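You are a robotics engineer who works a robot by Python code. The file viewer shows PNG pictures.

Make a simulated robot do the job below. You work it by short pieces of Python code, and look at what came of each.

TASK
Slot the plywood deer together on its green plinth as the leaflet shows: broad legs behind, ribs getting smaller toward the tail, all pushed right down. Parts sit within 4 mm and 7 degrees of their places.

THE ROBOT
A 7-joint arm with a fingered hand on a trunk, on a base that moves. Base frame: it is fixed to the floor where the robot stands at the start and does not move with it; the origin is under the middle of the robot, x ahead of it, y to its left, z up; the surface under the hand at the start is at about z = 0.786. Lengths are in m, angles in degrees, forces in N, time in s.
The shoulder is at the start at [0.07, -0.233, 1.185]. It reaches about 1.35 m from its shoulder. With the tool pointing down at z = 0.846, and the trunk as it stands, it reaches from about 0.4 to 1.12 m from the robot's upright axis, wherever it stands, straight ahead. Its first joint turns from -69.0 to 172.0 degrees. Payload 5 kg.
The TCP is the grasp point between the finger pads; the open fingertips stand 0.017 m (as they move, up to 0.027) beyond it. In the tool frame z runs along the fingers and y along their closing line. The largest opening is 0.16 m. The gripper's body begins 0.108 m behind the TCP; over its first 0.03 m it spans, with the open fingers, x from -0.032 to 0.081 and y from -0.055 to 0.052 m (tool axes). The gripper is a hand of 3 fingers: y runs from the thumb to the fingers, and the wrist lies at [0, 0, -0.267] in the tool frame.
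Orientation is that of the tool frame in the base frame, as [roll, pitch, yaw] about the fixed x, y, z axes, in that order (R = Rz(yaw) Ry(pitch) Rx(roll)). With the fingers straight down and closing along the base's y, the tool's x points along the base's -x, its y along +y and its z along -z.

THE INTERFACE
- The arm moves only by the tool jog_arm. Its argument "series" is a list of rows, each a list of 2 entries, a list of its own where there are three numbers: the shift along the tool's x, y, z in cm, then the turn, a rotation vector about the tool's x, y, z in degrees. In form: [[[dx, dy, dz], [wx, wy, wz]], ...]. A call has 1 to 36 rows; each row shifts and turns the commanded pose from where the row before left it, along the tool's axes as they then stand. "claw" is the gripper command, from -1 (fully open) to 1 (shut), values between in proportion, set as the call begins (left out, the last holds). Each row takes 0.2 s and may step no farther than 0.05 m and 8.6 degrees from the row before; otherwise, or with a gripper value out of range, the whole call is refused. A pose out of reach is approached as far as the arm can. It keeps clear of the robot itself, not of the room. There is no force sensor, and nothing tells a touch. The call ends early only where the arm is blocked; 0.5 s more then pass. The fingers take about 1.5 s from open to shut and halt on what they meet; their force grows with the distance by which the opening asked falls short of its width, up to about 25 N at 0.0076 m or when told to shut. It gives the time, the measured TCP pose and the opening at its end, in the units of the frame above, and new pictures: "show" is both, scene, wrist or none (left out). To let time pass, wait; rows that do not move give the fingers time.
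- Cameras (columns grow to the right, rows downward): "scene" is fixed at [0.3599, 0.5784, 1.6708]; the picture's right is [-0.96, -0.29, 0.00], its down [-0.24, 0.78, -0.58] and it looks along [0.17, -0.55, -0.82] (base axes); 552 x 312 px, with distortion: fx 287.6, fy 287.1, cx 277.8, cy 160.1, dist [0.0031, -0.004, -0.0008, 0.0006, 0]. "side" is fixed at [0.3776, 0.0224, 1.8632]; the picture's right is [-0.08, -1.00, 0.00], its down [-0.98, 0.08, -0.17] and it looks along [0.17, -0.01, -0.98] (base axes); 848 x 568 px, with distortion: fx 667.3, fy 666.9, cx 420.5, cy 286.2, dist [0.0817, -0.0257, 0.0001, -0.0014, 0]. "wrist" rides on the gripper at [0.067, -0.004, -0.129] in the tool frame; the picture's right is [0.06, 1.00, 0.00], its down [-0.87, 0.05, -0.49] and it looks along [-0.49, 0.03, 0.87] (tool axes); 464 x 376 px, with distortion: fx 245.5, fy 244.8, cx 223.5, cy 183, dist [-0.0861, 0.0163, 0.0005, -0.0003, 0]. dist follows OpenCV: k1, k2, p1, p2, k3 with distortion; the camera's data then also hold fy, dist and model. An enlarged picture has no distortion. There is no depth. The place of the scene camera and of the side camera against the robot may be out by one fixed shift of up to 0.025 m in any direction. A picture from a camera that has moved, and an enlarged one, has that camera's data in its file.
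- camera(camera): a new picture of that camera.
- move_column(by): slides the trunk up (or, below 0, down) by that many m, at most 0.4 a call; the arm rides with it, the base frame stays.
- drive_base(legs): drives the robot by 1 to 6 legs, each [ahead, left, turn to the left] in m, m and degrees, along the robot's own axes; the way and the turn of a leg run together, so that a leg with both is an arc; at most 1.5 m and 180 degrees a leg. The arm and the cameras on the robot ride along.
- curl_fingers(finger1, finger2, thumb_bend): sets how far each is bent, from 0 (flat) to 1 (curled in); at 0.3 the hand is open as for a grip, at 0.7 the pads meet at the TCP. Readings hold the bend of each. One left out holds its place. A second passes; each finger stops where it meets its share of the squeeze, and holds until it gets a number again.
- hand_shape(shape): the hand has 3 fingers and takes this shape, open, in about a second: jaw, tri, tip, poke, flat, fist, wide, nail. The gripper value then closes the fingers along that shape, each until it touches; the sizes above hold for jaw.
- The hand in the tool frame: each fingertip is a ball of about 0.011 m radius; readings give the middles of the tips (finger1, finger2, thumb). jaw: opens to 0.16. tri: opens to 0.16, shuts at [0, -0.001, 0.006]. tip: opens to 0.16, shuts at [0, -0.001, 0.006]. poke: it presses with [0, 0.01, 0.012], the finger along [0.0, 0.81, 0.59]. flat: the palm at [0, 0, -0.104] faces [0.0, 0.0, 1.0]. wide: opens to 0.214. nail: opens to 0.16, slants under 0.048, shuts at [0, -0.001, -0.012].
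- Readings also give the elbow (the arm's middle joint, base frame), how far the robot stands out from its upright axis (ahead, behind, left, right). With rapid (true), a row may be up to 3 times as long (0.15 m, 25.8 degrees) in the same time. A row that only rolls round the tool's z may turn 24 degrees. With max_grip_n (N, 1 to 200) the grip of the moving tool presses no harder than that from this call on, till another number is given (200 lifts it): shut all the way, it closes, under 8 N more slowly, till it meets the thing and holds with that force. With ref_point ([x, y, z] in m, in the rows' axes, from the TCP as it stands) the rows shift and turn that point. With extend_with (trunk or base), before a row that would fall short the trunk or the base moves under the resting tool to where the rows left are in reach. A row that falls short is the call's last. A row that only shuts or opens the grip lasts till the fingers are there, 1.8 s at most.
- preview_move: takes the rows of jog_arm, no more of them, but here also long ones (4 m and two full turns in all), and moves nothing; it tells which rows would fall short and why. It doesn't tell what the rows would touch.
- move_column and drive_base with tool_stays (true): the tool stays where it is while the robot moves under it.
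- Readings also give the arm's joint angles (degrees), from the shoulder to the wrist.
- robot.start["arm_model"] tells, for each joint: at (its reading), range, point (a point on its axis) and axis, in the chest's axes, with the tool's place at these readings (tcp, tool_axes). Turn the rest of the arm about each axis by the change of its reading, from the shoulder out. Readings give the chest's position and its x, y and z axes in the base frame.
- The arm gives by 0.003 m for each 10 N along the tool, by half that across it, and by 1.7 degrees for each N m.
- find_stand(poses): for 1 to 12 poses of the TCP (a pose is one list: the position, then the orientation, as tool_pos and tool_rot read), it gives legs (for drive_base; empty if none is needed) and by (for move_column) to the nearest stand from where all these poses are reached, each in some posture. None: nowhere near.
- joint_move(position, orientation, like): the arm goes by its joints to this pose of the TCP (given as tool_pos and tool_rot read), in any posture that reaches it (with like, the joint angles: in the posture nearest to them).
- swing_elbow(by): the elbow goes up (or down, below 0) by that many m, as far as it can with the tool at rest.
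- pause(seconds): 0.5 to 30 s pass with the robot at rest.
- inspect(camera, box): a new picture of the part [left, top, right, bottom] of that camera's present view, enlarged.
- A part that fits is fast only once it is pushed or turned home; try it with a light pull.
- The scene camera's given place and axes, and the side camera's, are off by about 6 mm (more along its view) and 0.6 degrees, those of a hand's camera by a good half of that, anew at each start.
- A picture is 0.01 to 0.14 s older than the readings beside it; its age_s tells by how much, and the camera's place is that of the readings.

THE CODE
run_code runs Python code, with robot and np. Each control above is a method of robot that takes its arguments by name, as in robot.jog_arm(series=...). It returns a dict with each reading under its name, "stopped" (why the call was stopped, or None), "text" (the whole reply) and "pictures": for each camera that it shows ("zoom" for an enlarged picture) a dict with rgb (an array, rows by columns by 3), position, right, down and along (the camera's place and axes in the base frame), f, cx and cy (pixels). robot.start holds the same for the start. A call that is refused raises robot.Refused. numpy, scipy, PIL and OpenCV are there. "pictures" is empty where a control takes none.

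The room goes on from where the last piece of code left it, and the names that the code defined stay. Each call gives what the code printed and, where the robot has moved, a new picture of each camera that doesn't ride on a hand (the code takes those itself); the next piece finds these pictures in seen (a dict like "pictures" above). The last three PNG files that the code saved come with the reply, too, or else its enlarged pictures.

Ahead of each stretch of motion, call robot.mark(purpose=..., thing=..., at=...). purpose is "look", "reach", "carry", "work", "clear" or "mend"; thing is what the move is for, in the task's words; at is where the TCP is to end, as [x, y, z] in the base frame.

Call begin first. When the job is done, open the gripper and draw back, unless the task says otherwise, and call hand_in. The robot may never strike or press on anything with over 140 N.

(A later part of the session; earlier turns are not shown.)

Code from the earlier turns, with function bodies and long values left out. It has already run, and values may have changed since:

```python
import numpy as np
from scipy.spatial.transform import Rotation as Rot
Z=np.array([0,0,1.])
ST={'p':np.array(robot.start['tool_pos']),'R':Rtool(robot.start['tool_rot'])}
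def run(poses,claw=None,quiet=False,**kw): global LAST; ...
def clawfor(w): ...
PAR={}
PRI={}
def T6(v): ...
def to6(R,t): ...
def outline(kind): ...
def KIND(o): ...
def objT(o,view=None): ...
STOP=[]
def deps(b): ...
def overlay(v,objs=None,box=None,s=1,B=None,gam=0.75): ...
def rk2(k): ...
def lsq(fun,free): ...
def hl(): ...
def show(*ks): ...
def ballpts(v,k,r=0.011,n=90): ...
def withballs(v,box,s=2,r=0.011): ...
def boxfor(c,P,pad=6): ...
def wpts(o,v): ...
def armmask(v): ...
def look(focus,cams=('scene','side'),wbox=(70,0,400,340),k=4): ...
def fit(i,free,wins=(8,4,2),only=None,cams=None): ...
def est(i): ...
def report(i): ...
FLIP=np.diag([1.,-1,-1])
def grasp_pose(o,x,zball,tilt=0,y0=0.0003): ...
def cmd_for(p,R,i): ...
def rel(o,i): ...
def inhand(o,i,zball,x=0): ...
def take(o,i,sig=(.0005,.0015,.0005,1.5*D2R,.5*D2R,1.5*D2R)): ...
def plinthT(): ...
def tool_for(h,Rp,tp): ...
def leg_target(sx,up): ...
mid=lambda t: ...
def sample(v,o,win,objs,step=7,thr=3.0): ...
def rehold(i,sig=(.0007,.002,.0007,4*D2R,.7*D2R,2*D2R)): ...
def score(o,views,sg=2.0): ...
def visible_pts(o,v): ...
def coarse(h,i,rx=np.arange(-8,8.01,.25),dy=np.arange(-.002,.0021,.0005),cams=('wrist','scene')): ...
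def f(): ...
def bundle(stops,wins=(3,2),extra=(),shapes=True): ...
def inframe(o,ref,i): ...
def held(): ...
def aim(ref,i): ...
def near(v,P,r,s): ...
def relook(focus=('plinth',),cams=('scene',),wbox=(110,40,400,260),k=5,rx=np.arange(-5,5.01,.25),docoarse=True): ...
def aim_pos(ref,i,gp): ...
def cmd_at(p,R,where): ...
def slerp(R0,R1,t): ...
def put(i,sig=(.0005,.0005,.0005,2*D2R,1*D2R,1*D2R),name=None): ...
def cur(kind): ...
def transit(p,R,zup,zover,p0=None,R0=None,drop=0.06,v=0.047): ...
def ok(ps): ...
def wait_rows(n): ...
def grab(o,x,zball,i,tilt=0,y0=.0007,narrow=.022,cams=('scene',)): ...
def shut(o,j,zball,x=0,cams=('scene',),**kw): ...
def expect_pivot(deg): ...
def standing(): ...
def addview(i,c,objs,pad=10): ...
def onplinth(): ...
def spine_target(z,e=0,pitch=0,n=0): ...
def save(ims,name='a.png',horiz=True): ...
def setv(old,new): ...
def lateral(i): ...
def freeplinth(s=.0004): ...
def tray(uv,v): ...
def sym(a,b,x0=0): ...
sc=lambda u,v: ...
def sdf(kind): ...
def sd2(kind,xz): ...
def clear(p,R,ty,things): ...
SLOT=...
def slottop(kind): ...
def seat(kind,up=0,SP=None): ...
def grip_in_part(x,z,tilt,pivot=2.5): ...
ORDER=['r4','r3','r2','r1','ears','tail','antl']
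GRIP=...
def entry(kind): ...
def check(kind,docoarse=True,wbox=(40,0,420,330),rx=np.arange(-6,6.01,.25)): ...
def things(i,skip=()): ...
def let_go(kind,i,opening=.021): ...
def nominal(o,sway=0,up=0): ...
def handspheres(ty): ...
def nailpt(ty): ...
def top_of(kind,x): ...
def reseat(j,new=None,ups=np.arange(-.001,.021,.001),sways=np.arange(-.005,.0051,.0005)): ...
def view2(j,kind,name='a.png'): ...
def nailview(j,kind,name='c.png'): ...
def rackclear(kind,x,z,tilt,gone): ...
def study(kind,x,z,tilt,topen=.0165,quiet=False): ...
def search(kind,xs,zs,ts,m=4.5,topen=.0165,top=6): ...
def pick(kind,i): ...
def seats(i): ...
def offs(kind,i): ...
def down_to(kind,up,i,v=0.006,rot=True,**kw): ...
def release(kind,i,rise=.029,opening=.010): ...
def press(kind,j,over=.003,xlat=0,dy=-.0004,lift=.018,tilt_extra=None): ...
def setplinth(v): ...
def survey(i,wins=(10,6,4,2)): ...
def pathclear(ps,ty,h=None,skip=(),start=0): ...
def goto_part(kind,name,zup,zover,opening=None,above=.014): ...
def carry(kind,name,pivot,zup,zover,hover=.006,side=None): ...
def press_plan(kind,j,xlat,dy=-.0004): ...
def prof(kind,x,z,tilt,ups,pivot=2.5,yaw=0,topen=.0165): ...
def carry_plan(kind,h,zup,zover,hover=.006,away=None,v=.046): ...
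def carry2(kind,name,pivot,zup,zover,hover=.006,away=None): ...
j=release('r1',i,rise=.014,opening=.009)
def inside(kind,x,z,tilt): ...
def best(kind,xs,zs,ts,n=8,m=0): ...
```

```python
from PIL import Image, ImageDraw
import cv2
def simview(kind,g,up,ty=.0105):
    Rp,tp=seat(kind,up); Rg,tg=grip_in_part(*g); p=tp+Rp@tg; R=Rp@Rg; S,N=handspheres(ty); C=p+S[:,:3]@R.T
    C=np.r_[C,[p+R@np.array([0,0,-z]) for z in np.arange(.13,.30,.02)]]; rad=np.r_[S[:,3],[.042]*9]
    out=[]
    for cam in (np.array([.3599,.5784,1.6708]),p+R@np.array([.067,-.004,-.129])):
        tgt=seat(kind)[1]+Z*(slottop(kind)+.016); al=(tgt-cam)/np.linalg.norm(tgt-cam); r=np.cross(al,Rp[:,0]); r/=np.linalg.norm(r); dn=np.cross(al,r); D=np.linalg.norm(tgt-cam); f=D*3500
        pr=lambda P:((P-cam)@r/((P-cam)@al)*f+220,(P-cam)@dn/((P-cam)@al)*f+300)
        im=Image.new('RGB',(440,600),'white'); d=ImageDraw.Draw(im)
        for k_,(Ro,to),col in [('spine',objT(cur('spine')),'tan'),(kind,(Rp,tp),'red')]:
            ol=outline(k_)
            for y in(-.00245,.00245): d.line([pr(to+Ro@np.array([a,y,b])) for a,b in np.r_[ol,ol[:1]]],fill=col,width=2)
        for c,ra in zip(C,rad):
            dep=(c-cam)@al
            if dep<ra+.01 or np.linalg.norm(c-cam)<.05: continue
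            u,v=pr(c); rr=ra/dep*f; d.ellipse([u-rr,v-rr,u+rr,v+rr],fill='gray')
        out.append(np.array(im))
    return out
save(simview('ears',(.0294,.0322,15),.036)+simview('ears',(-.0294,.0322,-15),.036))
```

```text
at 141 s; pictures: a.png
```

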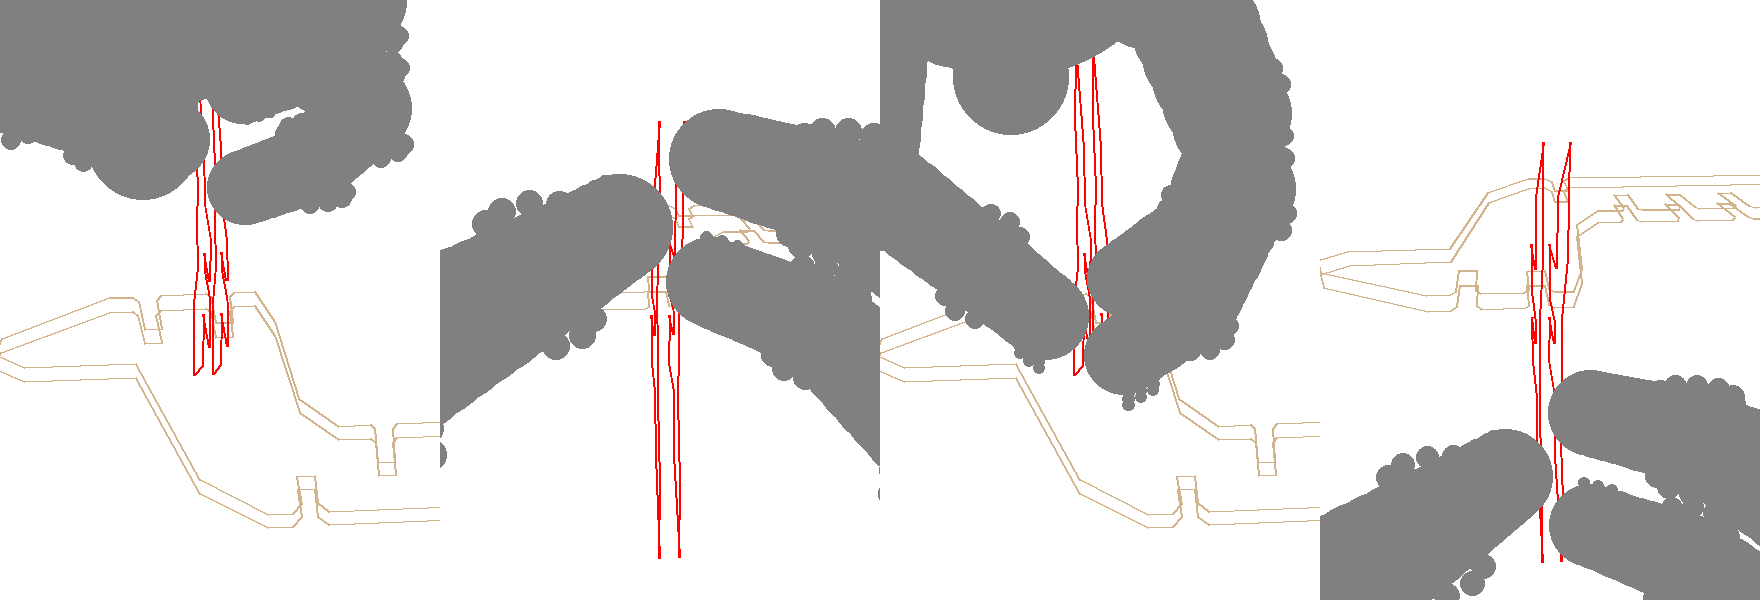

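```python
GRIP['ears']=(-.0294,.0322,-15); GRIP['antl']=(.035,.072,-9)
print(study('ears',*GRIP['ears']))
i=goto_part('ears','ears',zup=1.06,zover=0.99,opening=.03)
a,b=survey(i); seats(i)
v=STOP[i]['views']; P=objT('ears')[1]+Z*.025; save([near(v[0],P,(420,420),1.0),near(v[1],P,(130,130),3.2)])
```

```text
(np.float64(16.1), 'ears', [-29.4, 32.2, -15.0], 'inside', [4.8, 3.8, 5.9], 'short', np.float64(-0.0), (1.9, 'spine', 'f1L0'), 'rack', (1.3, 'rail', ''))
clearance [(4.9, 'spine', 'thJ1', 0), (13.7, 'ears', 'f1L0tip', 16), (23.7, 'antl', 'thJ2', 15), (38.8, 'rleg', 'f2L1', 1)]
[[ 0.709  0.702  0.686  0.67   0.655  0.639  0.623  0.608  0.592  0.576  0.561  0.545  0.532  0.529  0.529  0.529  0.529]
 [ 0.349  0.329  0.287  0.245  0.203  0.161  0.119  0.077  0.035 -0.007 -0.049 -0.091 -0.126 -0.134 -0.134 -0.134 -0.134]
 [ 1.023  1.048  1.05   1.045  1.039  1.033  1.027  1.021  1.014  1.008  1.002  0.996  0.973  0.93   0.884  0.854  0.839]]
t 145.2 rows 17 pos [0.5281, -0.1334, 0.8397] err mm [-0.8  0.2  0.6] rot err [ 0.28 -0.18 -0.24] grip 0.0294 stopped None
  q [26.3, 119.2, -89.6, 104.2, -16.6, 24.5, -45.6] elbow [0.2537, -0.1675, 1.5531] tips [[0.0163, 0.0244, 0.0065], [-0.015, 0.0256, 0.0061], [0.0002, -0.0265, 0.0048]]
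cam in tool [ 0.0655 -0.0043 -0.1298] [-29.4658  -0.0242  86.397 ] (1463, 1431, 3) 969.3
n 670 median px 0.25 in 1px 0.89
stop 62 est [ 0.528  -0.1339  0.8411] | cmd-est [ 0.95  0.33 -1.93] [-0.27  0.17  0.19] | read-est [ 0.12  0.49 -1.36] [ 0.01 -0.01 -0.05] | cam-est [ 0.59  1.75 -0.83] [ 0.05 -0.13 -0.  ]
ears grip point in tool mm [ 4.02  0.05 20.61] foot [40.88  0.02 43.91] rot [-0.13 15.3  -0.18]
n 2016 median px 0.22 in 1px 0.93
plinth residual px [0.53 0.46]
   fleg@p11 [ 61.81   0.21 -17.16] [  0.04  -0.02 -90.02]
   rleg@p19 [-62.15   0.39 -17.21] [  0.07   0.1  -90.02]
   r1@p59 [35.43  0.47 72.79] [  0.06   0.23 -89.6 ]
   r2@p50 [11.7   0.7  77.36] [  0.     0.38 -90.06]
   r3@p42 [-12.31   0.8   82.98] [  0.11   0.49 -89.97]
   r4@p33 [-36.11   0.5   88.52] [  0.14   0.5  -89.93]
   spine@p26 [-0.41  0.33 87.84] [  -0.03   -0.08 -179.85]
r1@p59 off its target: mm [-0.04 -0.14  0.57] deg [0.13 0.2  0.25]
r2@p50 off its target: mm [-0.33  0.12  0.64] deg [ 0.08  0.35 -0.2 ]
r3@p42 off its target: mm [-0.49  0.11  0.52] deg [ 0.19  0.46 -0.12]
r4@p33 off its target: mm [-0.26  0.3   1.03] deg [ 0.21  0.47 -0.08]
at 145 s; pictures: scene, side, a.png
```

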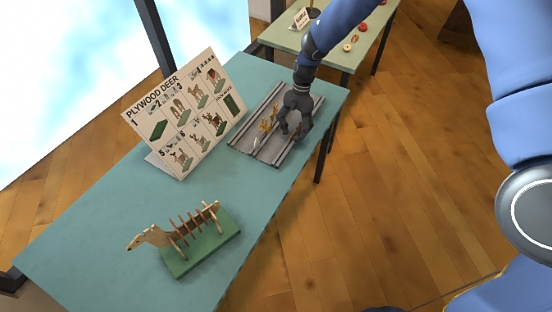

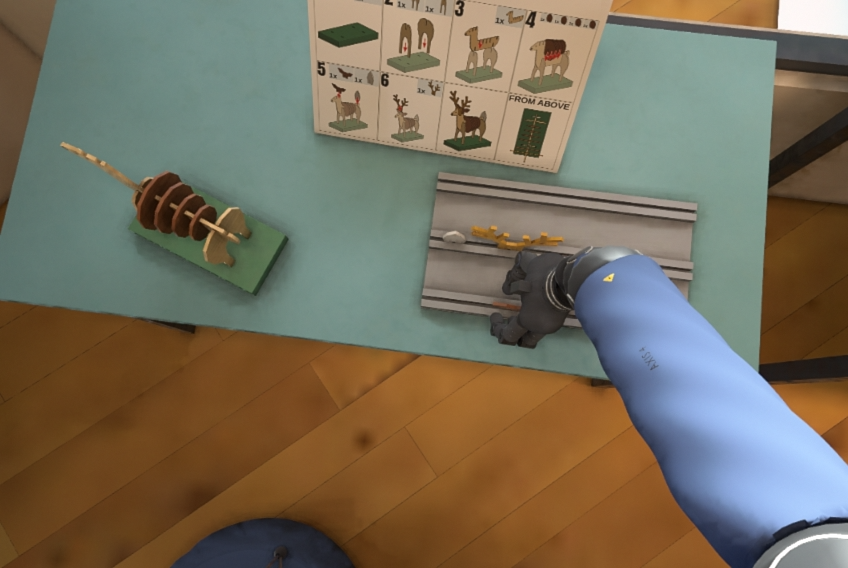

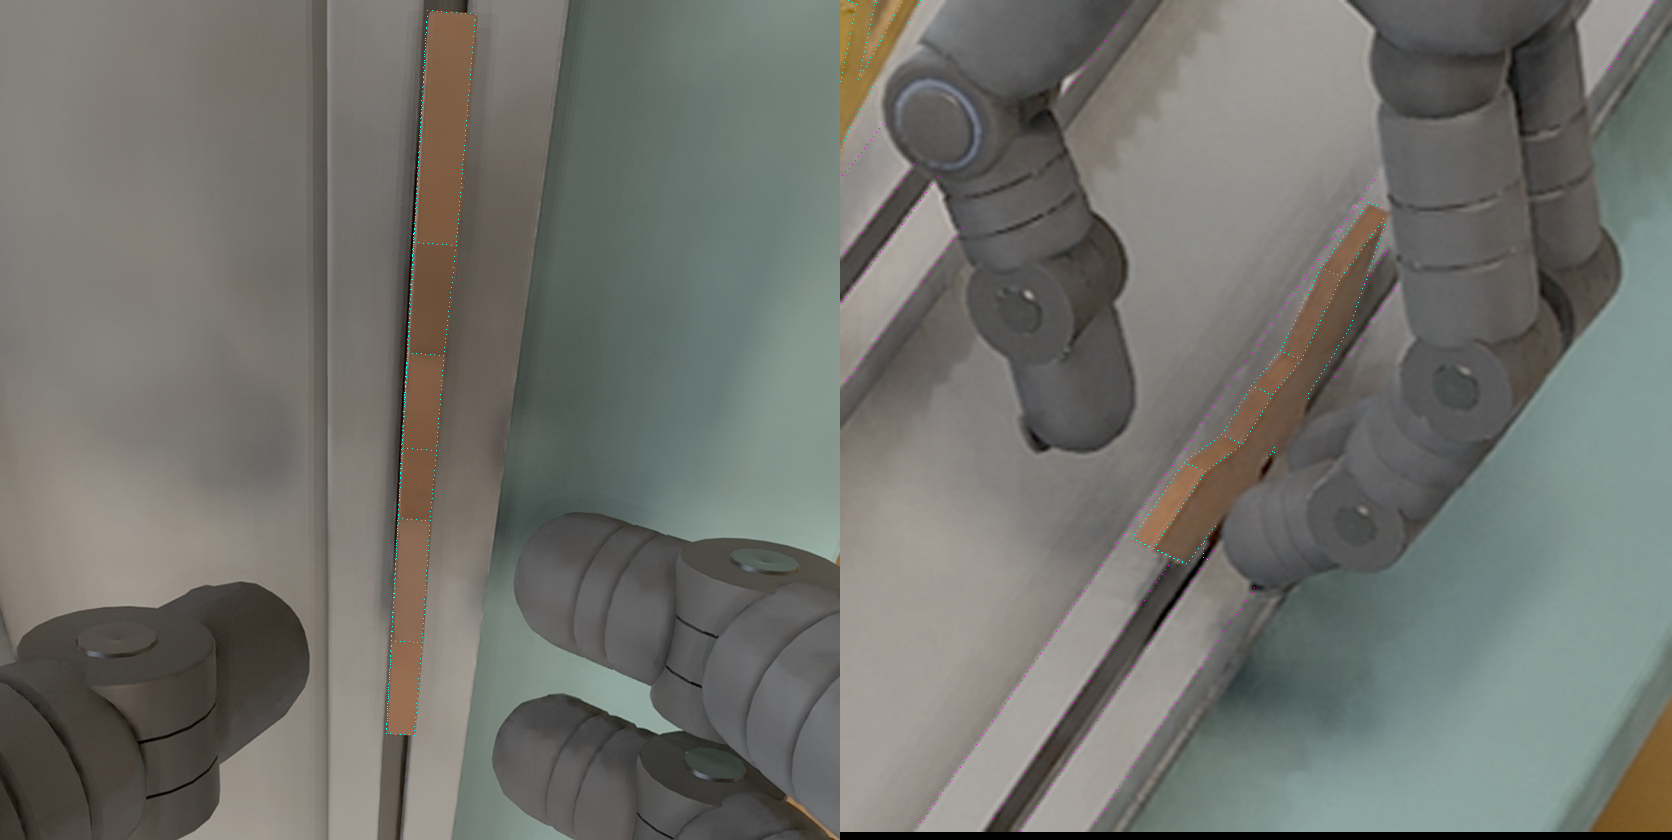

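```python
def landing(kind,j):
    t,M=rel(kind,j); Rpt=M@FLIP    # part -> tool
    tips=(np.array([(.015,0,.006),(-.015,0,.006),(0,0,.0045)])-t)@Rpt
    print('tips on the part mm',(tips[:,[0,2]]*1000).round(1).tolist(),'inside',(-sd2(kind,tips[:,[0,2]])*1000).round(1),'y',(tips[:,1]*1000).round(1))
    S,N=handspheres(.0105); C=(S[:,:3]-t)@Rpt; on=np.abs(C[:,1])<.015+S[:,3]*.5; print('over the rail mm',round(float((C[on,2]-S[on,3]).min()-.010)*1000,1))
x,z,tilt=GRIP['ears']; j=grab('ears',x,z+.0005,i,tilt,y0=.0003); landing('ears',j)
v=STOP[j]['views']; save([near(v[0],P,(330,420),1.0),near(v[1],P,(130,130),3.2)])
```

```text
t 146.1 rows 2 pos [0.5301, -0.1322, 0.8253] err mm [0.9 1.3 1.1] rot err [ 0.16 -0.26  0.17] grip 0.0222 stopped None
cam in tool [ 0.0667 -0.0034 -0.1278] [-29.4811  -0.0919  86.4533] (1408, 1255, 3) 970.1
n 635 median px 0.23 in 1px 0.95
stop 63 est [ 0.5299 -0.1326  0.8253] | cmd-est [-0.71 -0.97 -1.11] [-0.3   0.12 -0.14] | read-est [ 0.22  0.37 -0.  ] [-0.14 -0.14  0.03] | cam-est [-0.07  1.16 -1.73] [-0.09 -0.31  0.01]
ears grip point in tool mm [1.34 1.64 4.49] foot [38.21  1.78 28.46] rot [ 0.1  15.02  0.32]
tips on the part mm [[-16.6, 27.7], [-45.6, 35.5], [-30.7, 33.0]] inside [5.2 2.9 6.9] y [1.7 1.6 1.6]
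over the rail mm 1.6
at 146 s; pictures: scene, side, a.png
```

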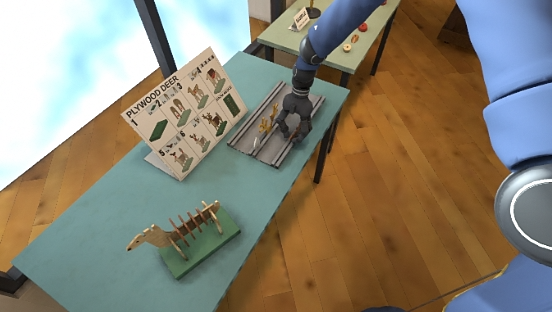

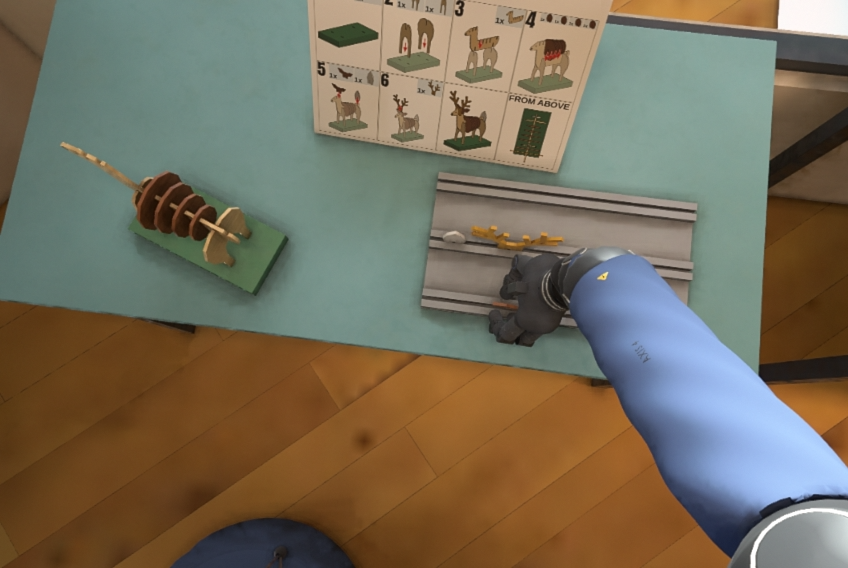

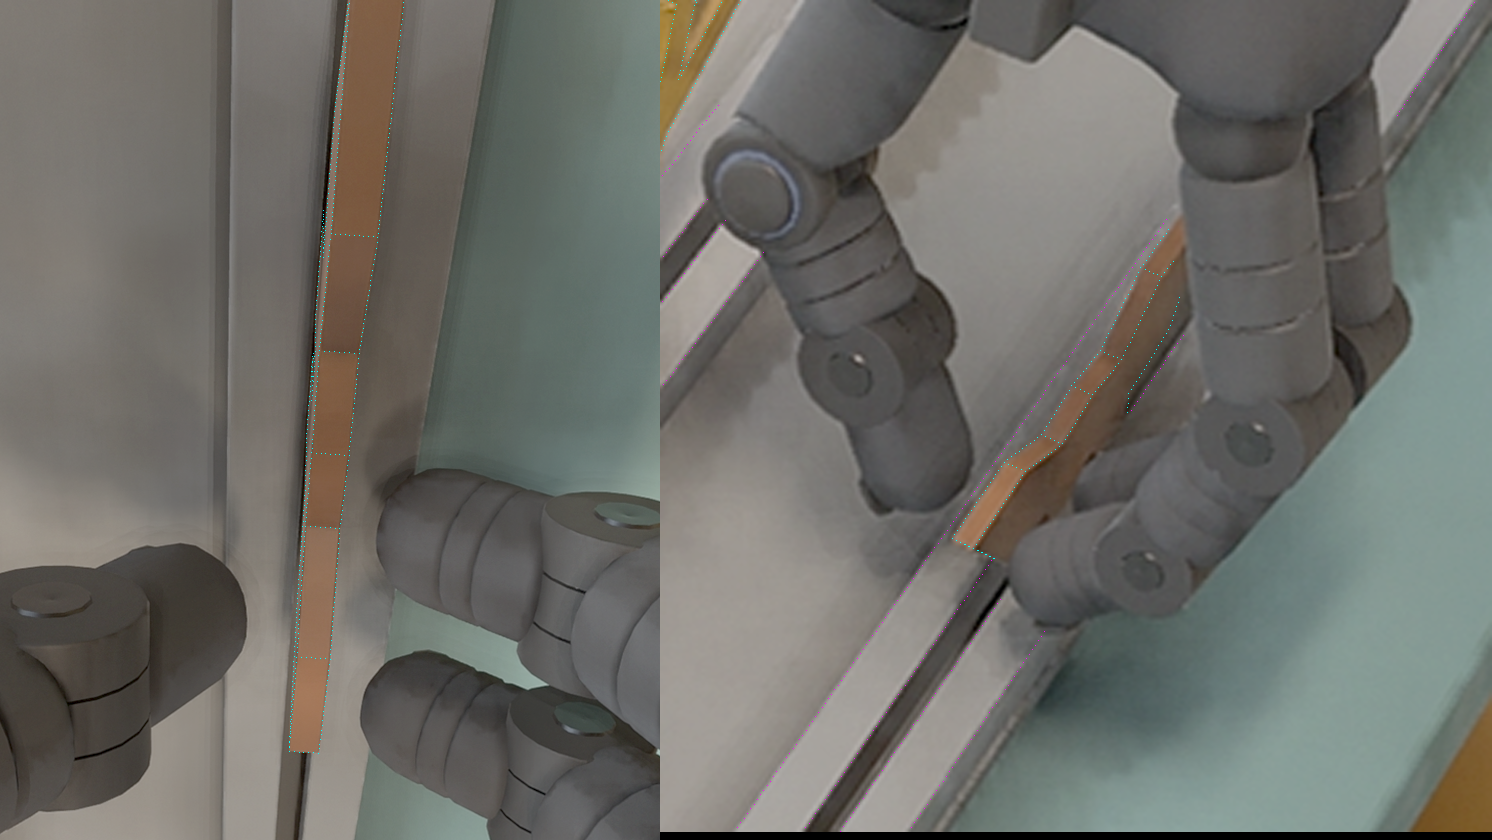

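```python
g,Rg=grasp_pose('ears',x,z+.0006,tilt,.0003); p,R=cmd_for(g,Rg,j); print((p-ST['p'])*1000)
run([(p,ST['R'])],claw=clawfor(.013),quiet=True)
j=look(['ears'],cams=('scene',),wbox=(90,0,380,330)); fit(j,['adj%d'%j]); report(j); inhand('ears',j,z,x); landing('ears',j)
```

```text
[-1.6549 -1.2971  0.9235]
t 146.8 rows 1 pos [0.5269, -0.1333, 0.8257] err mm [-0.6  1.5  0.6] rot err [ 0.16 -0.26  0.17] grip 0.0155 stopped None
cam in tool [ 0.0667 -0.0044 -0.1289] [-29.4454  -0.1197  86.5002] (1408, 1255, 3) 970.1
n 550 median px 0.17 in 1px 0.94
stop 64 est [ 0.5269 -0.1341  0.8265] | cmd-est [ 0.63 -0.74 -1.34] [-0.15  0.49 -0.23] | read-est [ 0.01  0.79 -0.75] [ 0.01  0.23 -0.06] | cam-est [ 0.73  1.   -1.44] [ 0.02  0.05 -0.14]
ears grip point in tool mm [-0.28 -0.94  6.63] foot [36.43 -0.53 30.16] rot [-0.28 14.95  0.46]
tips on the part mm [[-14.5, 28.9], [-43.5, 36.6], [-28.6, 34.2]] inside [3.2 3.3 4.9] y [-0.8 -1.1 -0.9]
over the rail mm 2.7
at 147 s; pictures: scene, side, 1724_zoom.png, 1725_zoom.png, 1726_zoom.png
```

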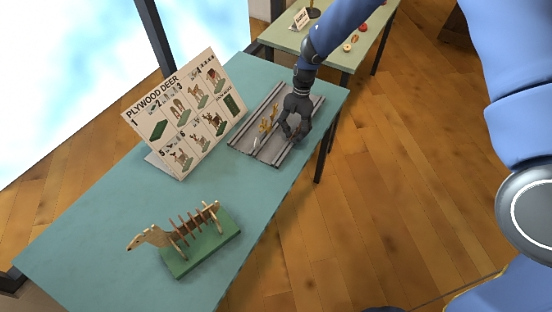

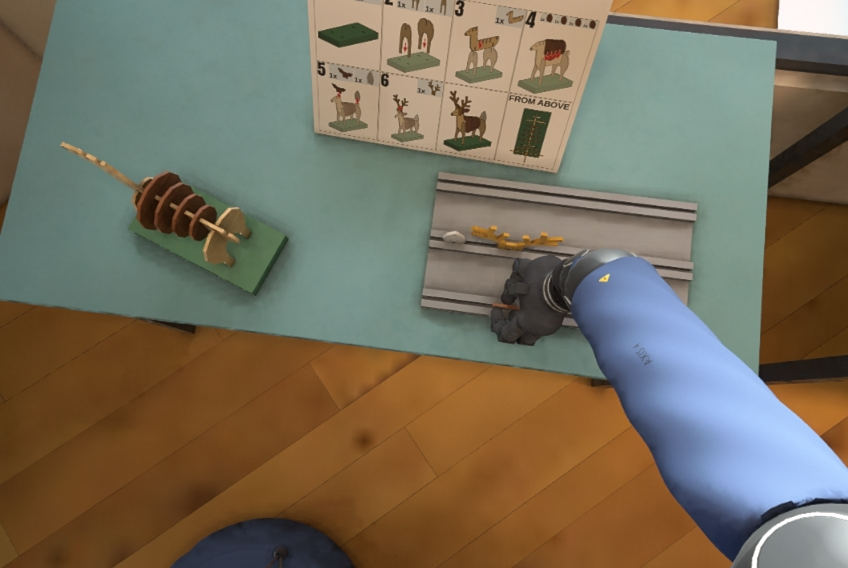

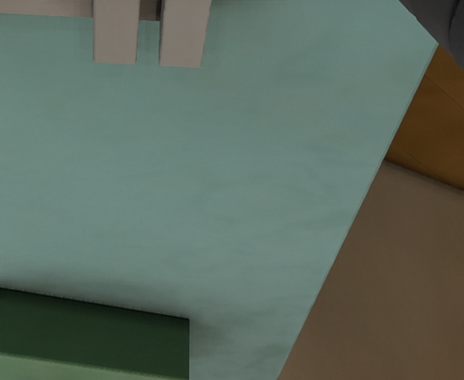

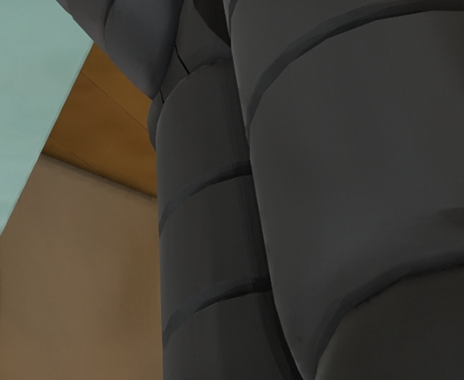

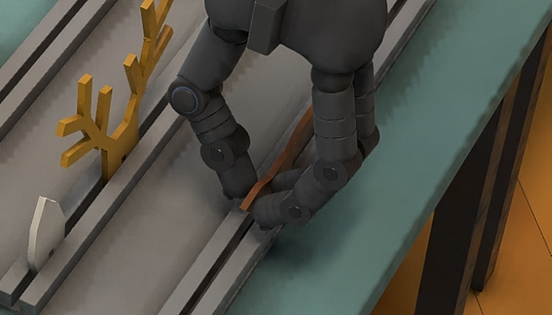

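```python
k,h=shut('ears',j,z,x); landing(h,k)
v=STOP[k]['views']; save([near(v[0],P,(330,420),1.0),near(v[1],P,(130,130),3.2)])
```

```text
t 148.0 rows 1 pos [0.5267, -0.1333, 0.8255] err mm [-0.8  1.5  0.4] rot err [ 0.16 -0.26  0.17] grip 0.0074 stopped None
  q [26.1, 118.0, -90.3, 103.6, -16.0, 23.6, -46.1] elbow [0.2591, -0.174, 1.5406] tips [[0.0147, 0.0107, 0.0047], [-0.0147, 0.0122, 0.005], [-0.0002, -0.0098, 0.002]]
cam in tool [ 0.0667 -0.0044 -0.1289] [-29.4597  -0.0811  86.5429] (1408, 1255, 3) 970.1
coarse turn -0.25 shift 1.0
n 484 median px 0.19 in 1px 0.9
stop 65 est [ 0.5258 -0.1338  0.8255] | cmd-est [ 1.67 -1.05 -0.35] [-0.17  0.33 -0.13] | read-est [0.85 0.49 0.04] [-0.01  0.06  0.04] | cam-est [ 1.54  0.73 -0.62] [ 0.02 -0.07 -0.07]
ears@65 grip point in tool mm [-0.43 -0.31  4.42] foot [35.79  0.41 28.7 ] rot [-0.69 13.77  0.66]
Traceback (most recent call last):
  File "code87", line 4, in landing
    print('tips on the part mm',(tips[:,[0,2]]*1000).round(1).tolist(),'inside',(-sd2(kind,tips[:,[0,2]])*1000).round(1),'y',(tips[:,1]*1000).round(1))
                                                                                  ~~~^^^^^^^^^^^^^^^^^^^^
  File "code44", line 27, in sd2
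    o0,D=sdf(kind); ij=(np.atleast_2d(xz)-o0)*5e3; return map_coordinates(D,[ij[:,1],ij[:,0]],order=1,mode='nearest')
         ~~~^^^^^^
  File "code44", line 23, in sdf
    ol=outline(kind); o0=ol.min(0)-.05; m=np.zeros(np.ceil((ol.max(0)-o0+.05)*5e3).astype(int)[::-1]+1,np.uint8); cv2.fillPoly(m,[np.round((ol-o0)*5e3).astype(np.int32)],1)
  File "code15", line 38, in outline
    h=PAR['sh_'+kind].reshape(-1,2)
      ~~~^^^^^^^^^^^^
KeyError: 'sh_ears@65'
at 148 s; pictures: scene, side, 1742_zoom.png, 1743_zoom.png, 1744_zoom.png
```

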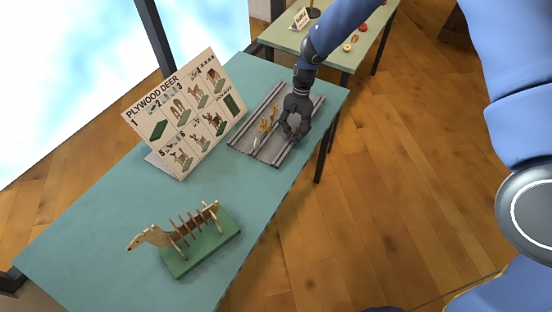

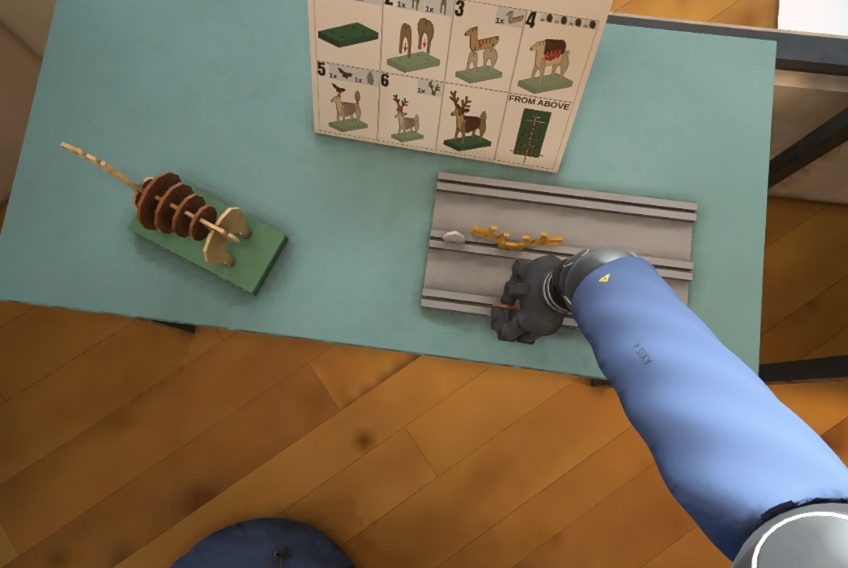

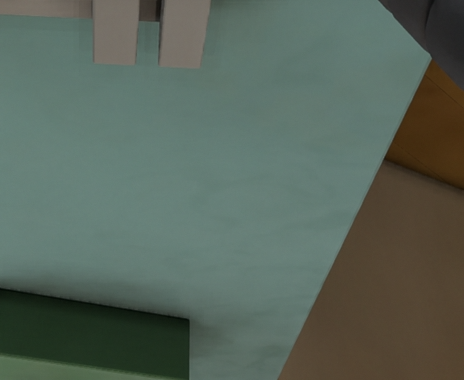

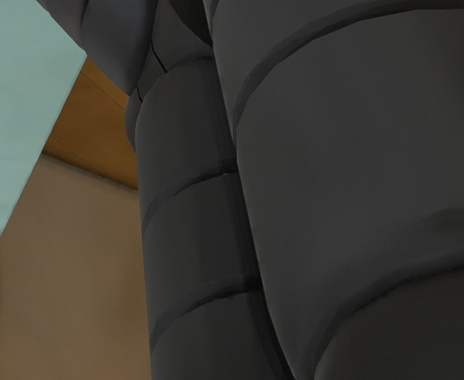

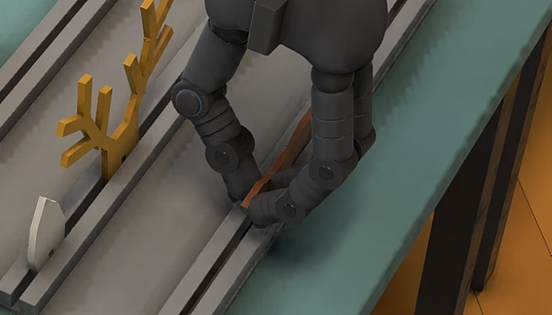

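```python
def landing(o,j):
    kind=KIND(o); t,M=rel(o,j); Rpt=M@FLIP
    tips=(np.array([(.015,0,.006),(-.015,0,.006),(0,0,.0045)])-t)@Rpt
    print('tips on the part mm',(tips[:,[0,2]]*1000).round(1).tolist(),'inside',(-sd2(kind,tips[:,[0,2]])*1000).round(1),'y',(tips[:,1]*1000).round(1))
    S,N=handspheres(.0105); C=(S[:,:3]-t)@Rpt; on=np.abs(C[:,1])<.015+S[:,3]*.5; print('over the rail mm',round(float((C[on,2]-S[on,3]).min()-.010)*1000,1))
landing(h,k)
print(STOP[k].keys()); print(STOP[k]['tips'])
v=STOP[k]['views']; save([near(v[0],P,(260,420),1.1),near(v[1],P,(100,100),4.5)])
v=STOP[55]['views']; save([near(STOP[k]['views'][0],est(k)[1],(220,200),2),near(v[0],est(55)[1],(220,200),2)],'b.png')
```

```text
tips on the part mm [[-14.8, 27.0], [-43.9, 34.1], [-29.0, 32.0]] inside [5.  3.4 7. ] y [-0.1 -0.5 -0.3]
over the rail mm 0.8
dict_keys(['T', 'cam', 'read', 'cmd', 'tips', 'views', 'objs'])
[[ 0.0147  0.0107  0.0047]
 [-0.0147  0.0122  0.005 ]
 [-0.0002 -0.0098  0.002 ]]
at 148 s; pictures: a.png, b.png
```

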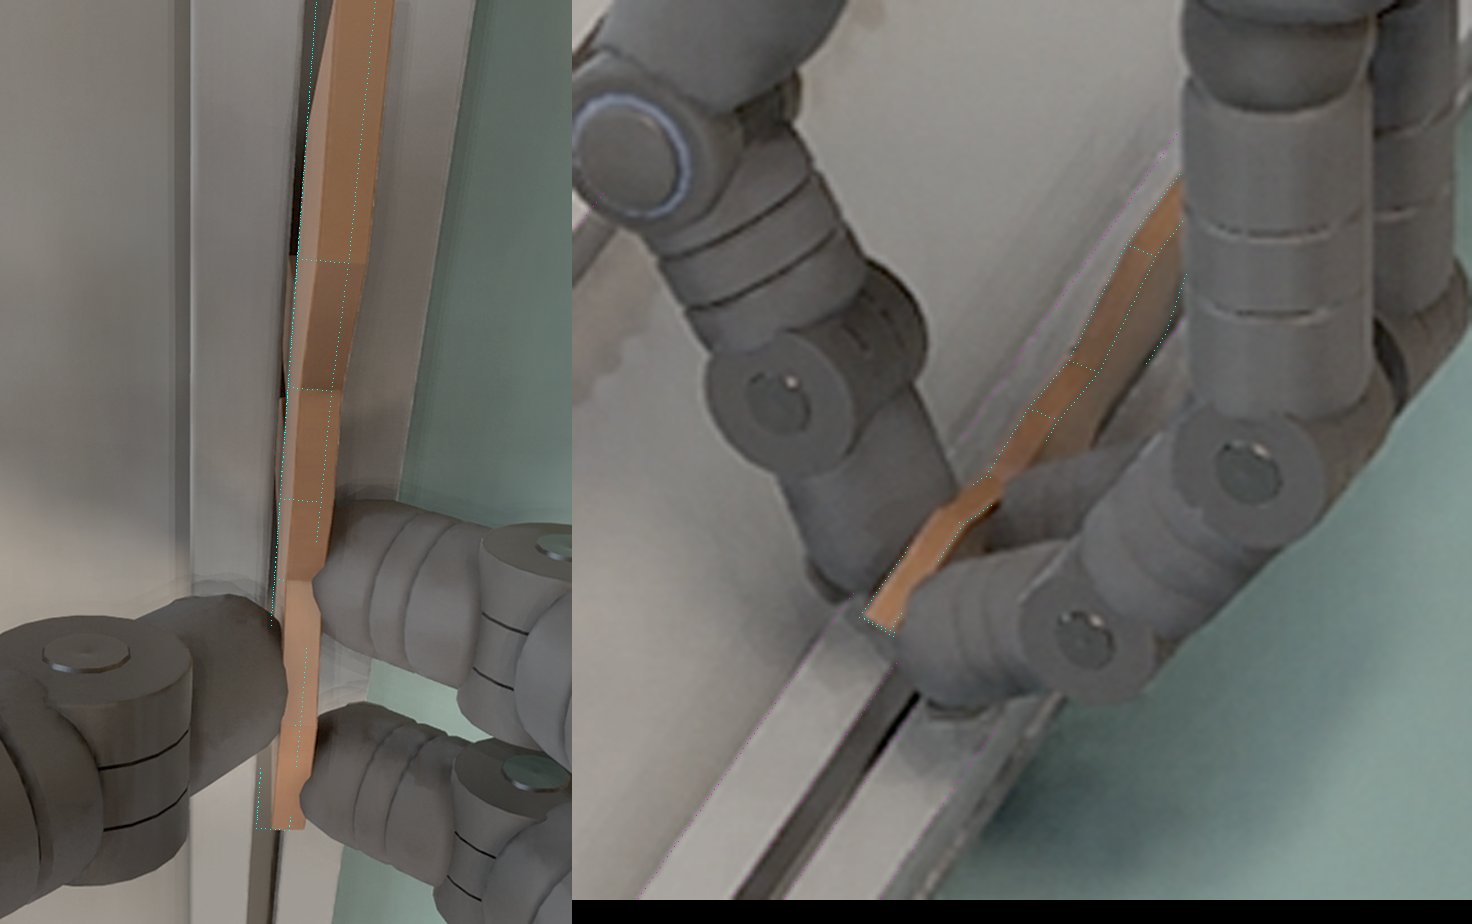

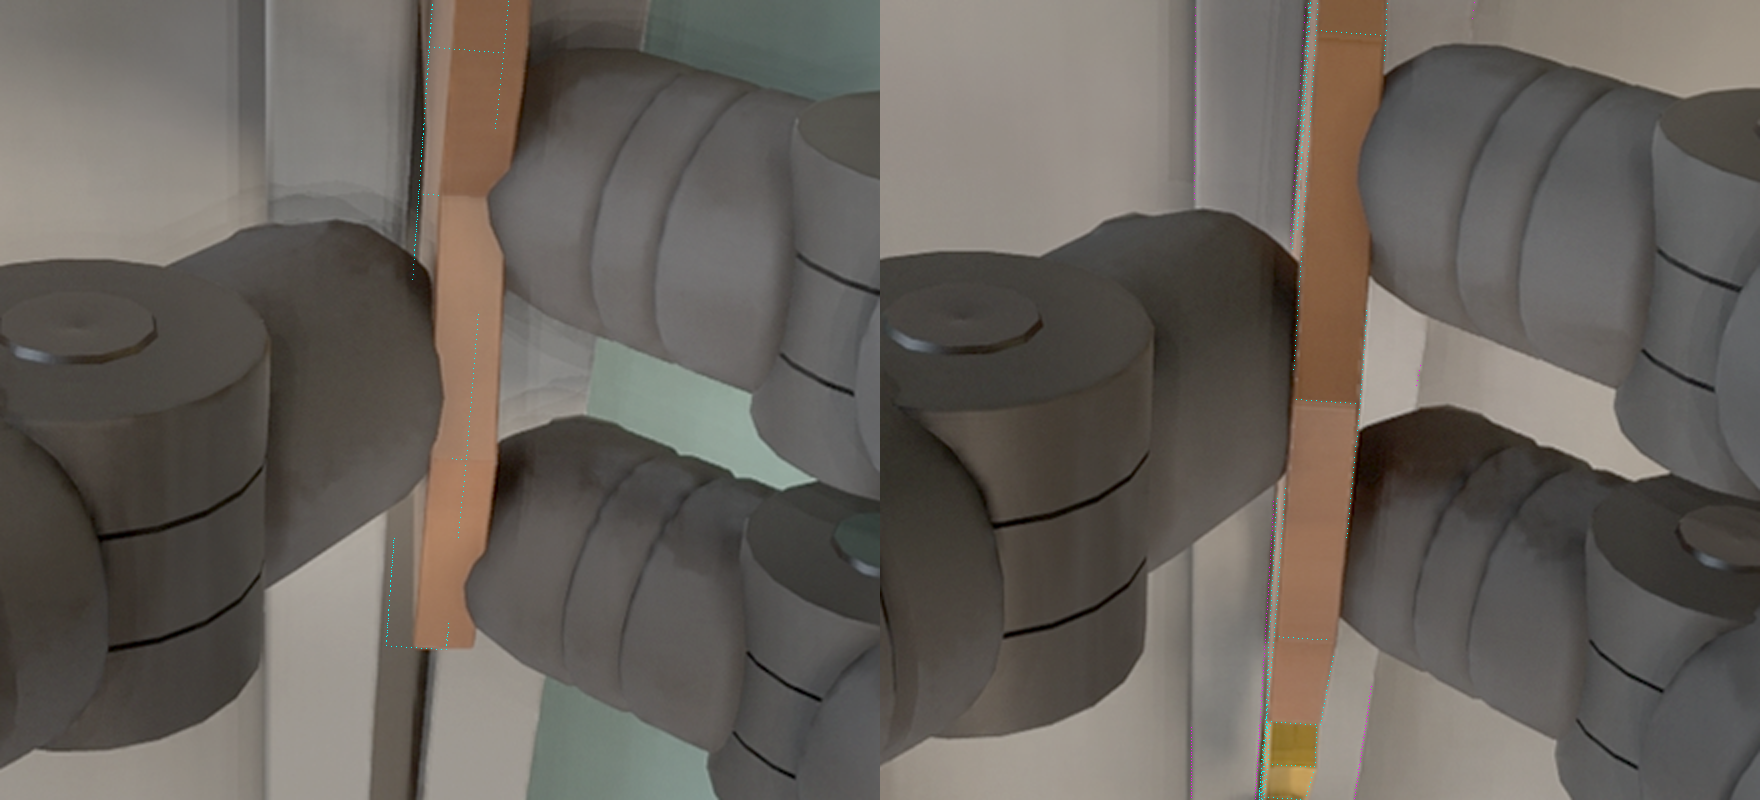

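```python
def coarse3(h,i,rx,dy,rz,cams=('wrist','scene'),sg=1.5):
    views=[v for v in STOP[i]['views'] if v['cam'] in cams]; R0,t0=T6(PAR[h]); piv=np.array([0,0,.0055]); res=[]
    for v in views: visible_pts(h,v)
    for a in rx:
        for b in rz:
            Ra=Rot.from_euler('xz',[a,b],degrees=True).as_matrix()
            for d in dy:
                x=to6(Ra@R0,piv+Ra@(t0-piv)+[0,d,0]); x[3]=x[3]%(2*np.pi); PAR[h]=x; res.append((score(h,views,sg),a,b,d,x))
    res.sort(key=lambda r:-r[0]); best=res[0]; PAR[h]=best[4]; PRI[h]=(best[4].copy(),PRI[h][1]); print('coarse',[(round(r[0]),r[1],r[2],round(r[3]*1000,1)) for r in res[:5]])
Rt,tt=est(64); Ro,to=objT('ears'); PAR[h]=to6(Rt.T@Ro,Rt.T@(to-tt)); PAR[h][3]%=2*np.pi; PAR['adj65']=PAR['adj64'].copy()
fit(k,['adj65'],only=['rack','antl','tail'],wins=(6,4,2))
coarse3(h,k,np.arange(-2,10.1,.5),np.arange(0,.0036,.0004),np.arange(-3,3.1,.5))
fit(k,['adj65',h],wins=(4,3,2)); report(k); inhand(h,k,z,x); landing(h,k)
v=STOP[k]['views']; save([near(v[0],P,(260,420),1.1),near(v[1],P,(100,100),4.5)])
```

```text
n 316 median px 0.15 in 1px 0.98
coarse [(2204, np.float64(2.5), np.float64(-1.0), np.float64(2.4)), (2159, np.float64(3.0), np.float64(-1.0), np.float64(2.4)), (2142, np.float64(4.0), np.float64(-1.5), np.float64(2.4)), (2095, np.float64(2.5), np.float64(-0.5), np.float64(2.0)), (2081, np.float64(4.5), np.float64(-1.5), np.float64(2.4))]
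n 545 median px 0.26 in 1px 0.84
stop 65 est [ 0.5279 -0.1332  0.8254] | cmd-est [-0.35 -1.67 -0.33] [-0.19  0.33 -0.09] | read-est [-1.18 -0.13  0.06] [-0.03  0.07  0.08] | cam-est [-0.48  0.11 -0.61] [ 0.   -0.07 -0.03]
ears@65 grip point in tool mm [-0.39  1.34  5.64] foot [36.14  0.03 29.42] rot [ 2.52 14.51 -0.13]
tips on the part mm [[-14.6, 27.9], [-43.6, 35.5], [-28.7, 33.2]] inside [4.1 4.4 5.9] y [1.2 1.4 1.4]
over the rail mm 2.3
at 148 s; pictures: a.png
```

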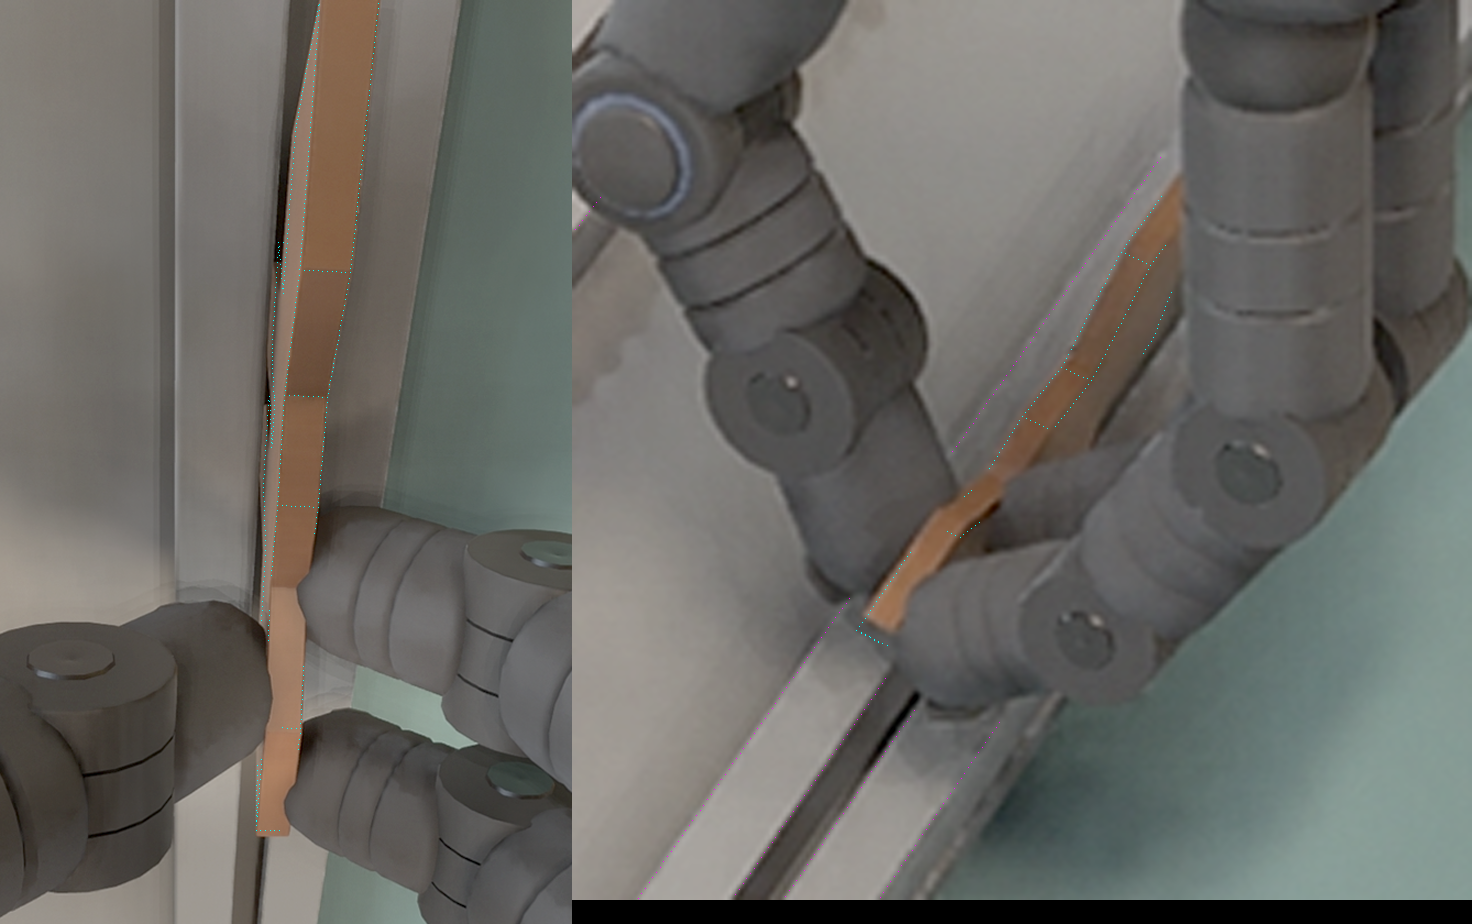

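```python
fit(k,['adj65',h],wins=(10,7,5,3,2)); inhand(h,k,z,x); landing(h,k); print('entry',entry('ears'))
i=carry2('ears','ears',2.0,0.985,1.115,hover=.008)
```

```text
n 586 median px 0.2 in 1px 0.96
ears@65 grip point in tool mm [-0.41  1.29  4.46] foot [35.83 -0.6  28.63] rot [ 3.54 13.83 -0.24]
tips on the part mm [[-14.8, 26.9], [-43.9, 34.1], [-29.0, 32.0]] inside [5.1 3.4 7.1] y [1.  1.4 1.3]
over the rail mm 1.5
entry 0.03294962309672804
clearance [(7.4, 'spine', 'held', 18), (25.5, 'spine', 'f1nail', 18), (34.6, 'antl', 'thJ2', 1), (36.2, 'fleg', 'thL2', 15)]
[[ 0.528  0.528  0.528  0.53   0.541  0.555  0.568  0.582  0.595  0.609  0.623  0.636  0.65   0.663  0.677  0.691  0.705  0.711  0.711]
 [-0.135 -0.135 -0.135 -0.128 -0.093 -0.052 -0.011  0.031  0.072  0.114  0.155  0.197  0.238  0.28   0.322  0.365  0.407  0.424  0.424]
 [ 0.843  0.879  0.924  0.968  0.993  1.007  1.018  1.028  1.039  1.05   1.061  1.072  1.083  1.092  1.099  1.106  1.11   1.09   1.075]]
t 152.8 rows 19 pos [0.7112, 0.4246, 1.0779] err mm [0.6 0.6 3.4] rot err [ 0.24 -0.2  -0.16] grip 0.0072 stopped None
  q [-36.1, 135.4, 12.5, 100.6, -52.0, 43.3, -72.2] elbow [0.4908, 0.1469, 1.6413] tips [[0.0147, 0.0107, 0.0047], [-0.0147, 0.0122, 0.005], [-0.0002, -0.0098, 0.002]]
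cam in tool [ 0.0662 -0.0047 -0.13  ] [-29.407    0.0995  86.4435] (1428, 1648, 3) 965.4
n 1038 median px 0.29 in 1px 0.91
coarse turn -2.0 shift -0.5
n 1998 median px 0.27 in 1px 0.93
stop 66 est [0.712  0.425  1.0784] | cmd-est [-1.36 -0.98 -3.89] [-0.24  0.17  0.11] | read-est [-0.77 -0.38 -0.49] [-0.   -0.04 -0.06] | cam-est [-1.    0.24 -0.07] [-0.02 -0.03 -0.02]
ears@66 grip point in tool mm [-0.19  1.42  4.48] foot [36.41 -2.13 27.91] rot [ 5.6  14.82 -1.4 ]
ears@66 off its target: mm [ 1.2   2.12 42.9 ] deg [ 0.54 -0.94  1.32]
entry at 32.9
bridge off mm [ 0.9723  1.9876 42.8969]
at 153 s; pictures: scene, side, a.png
```

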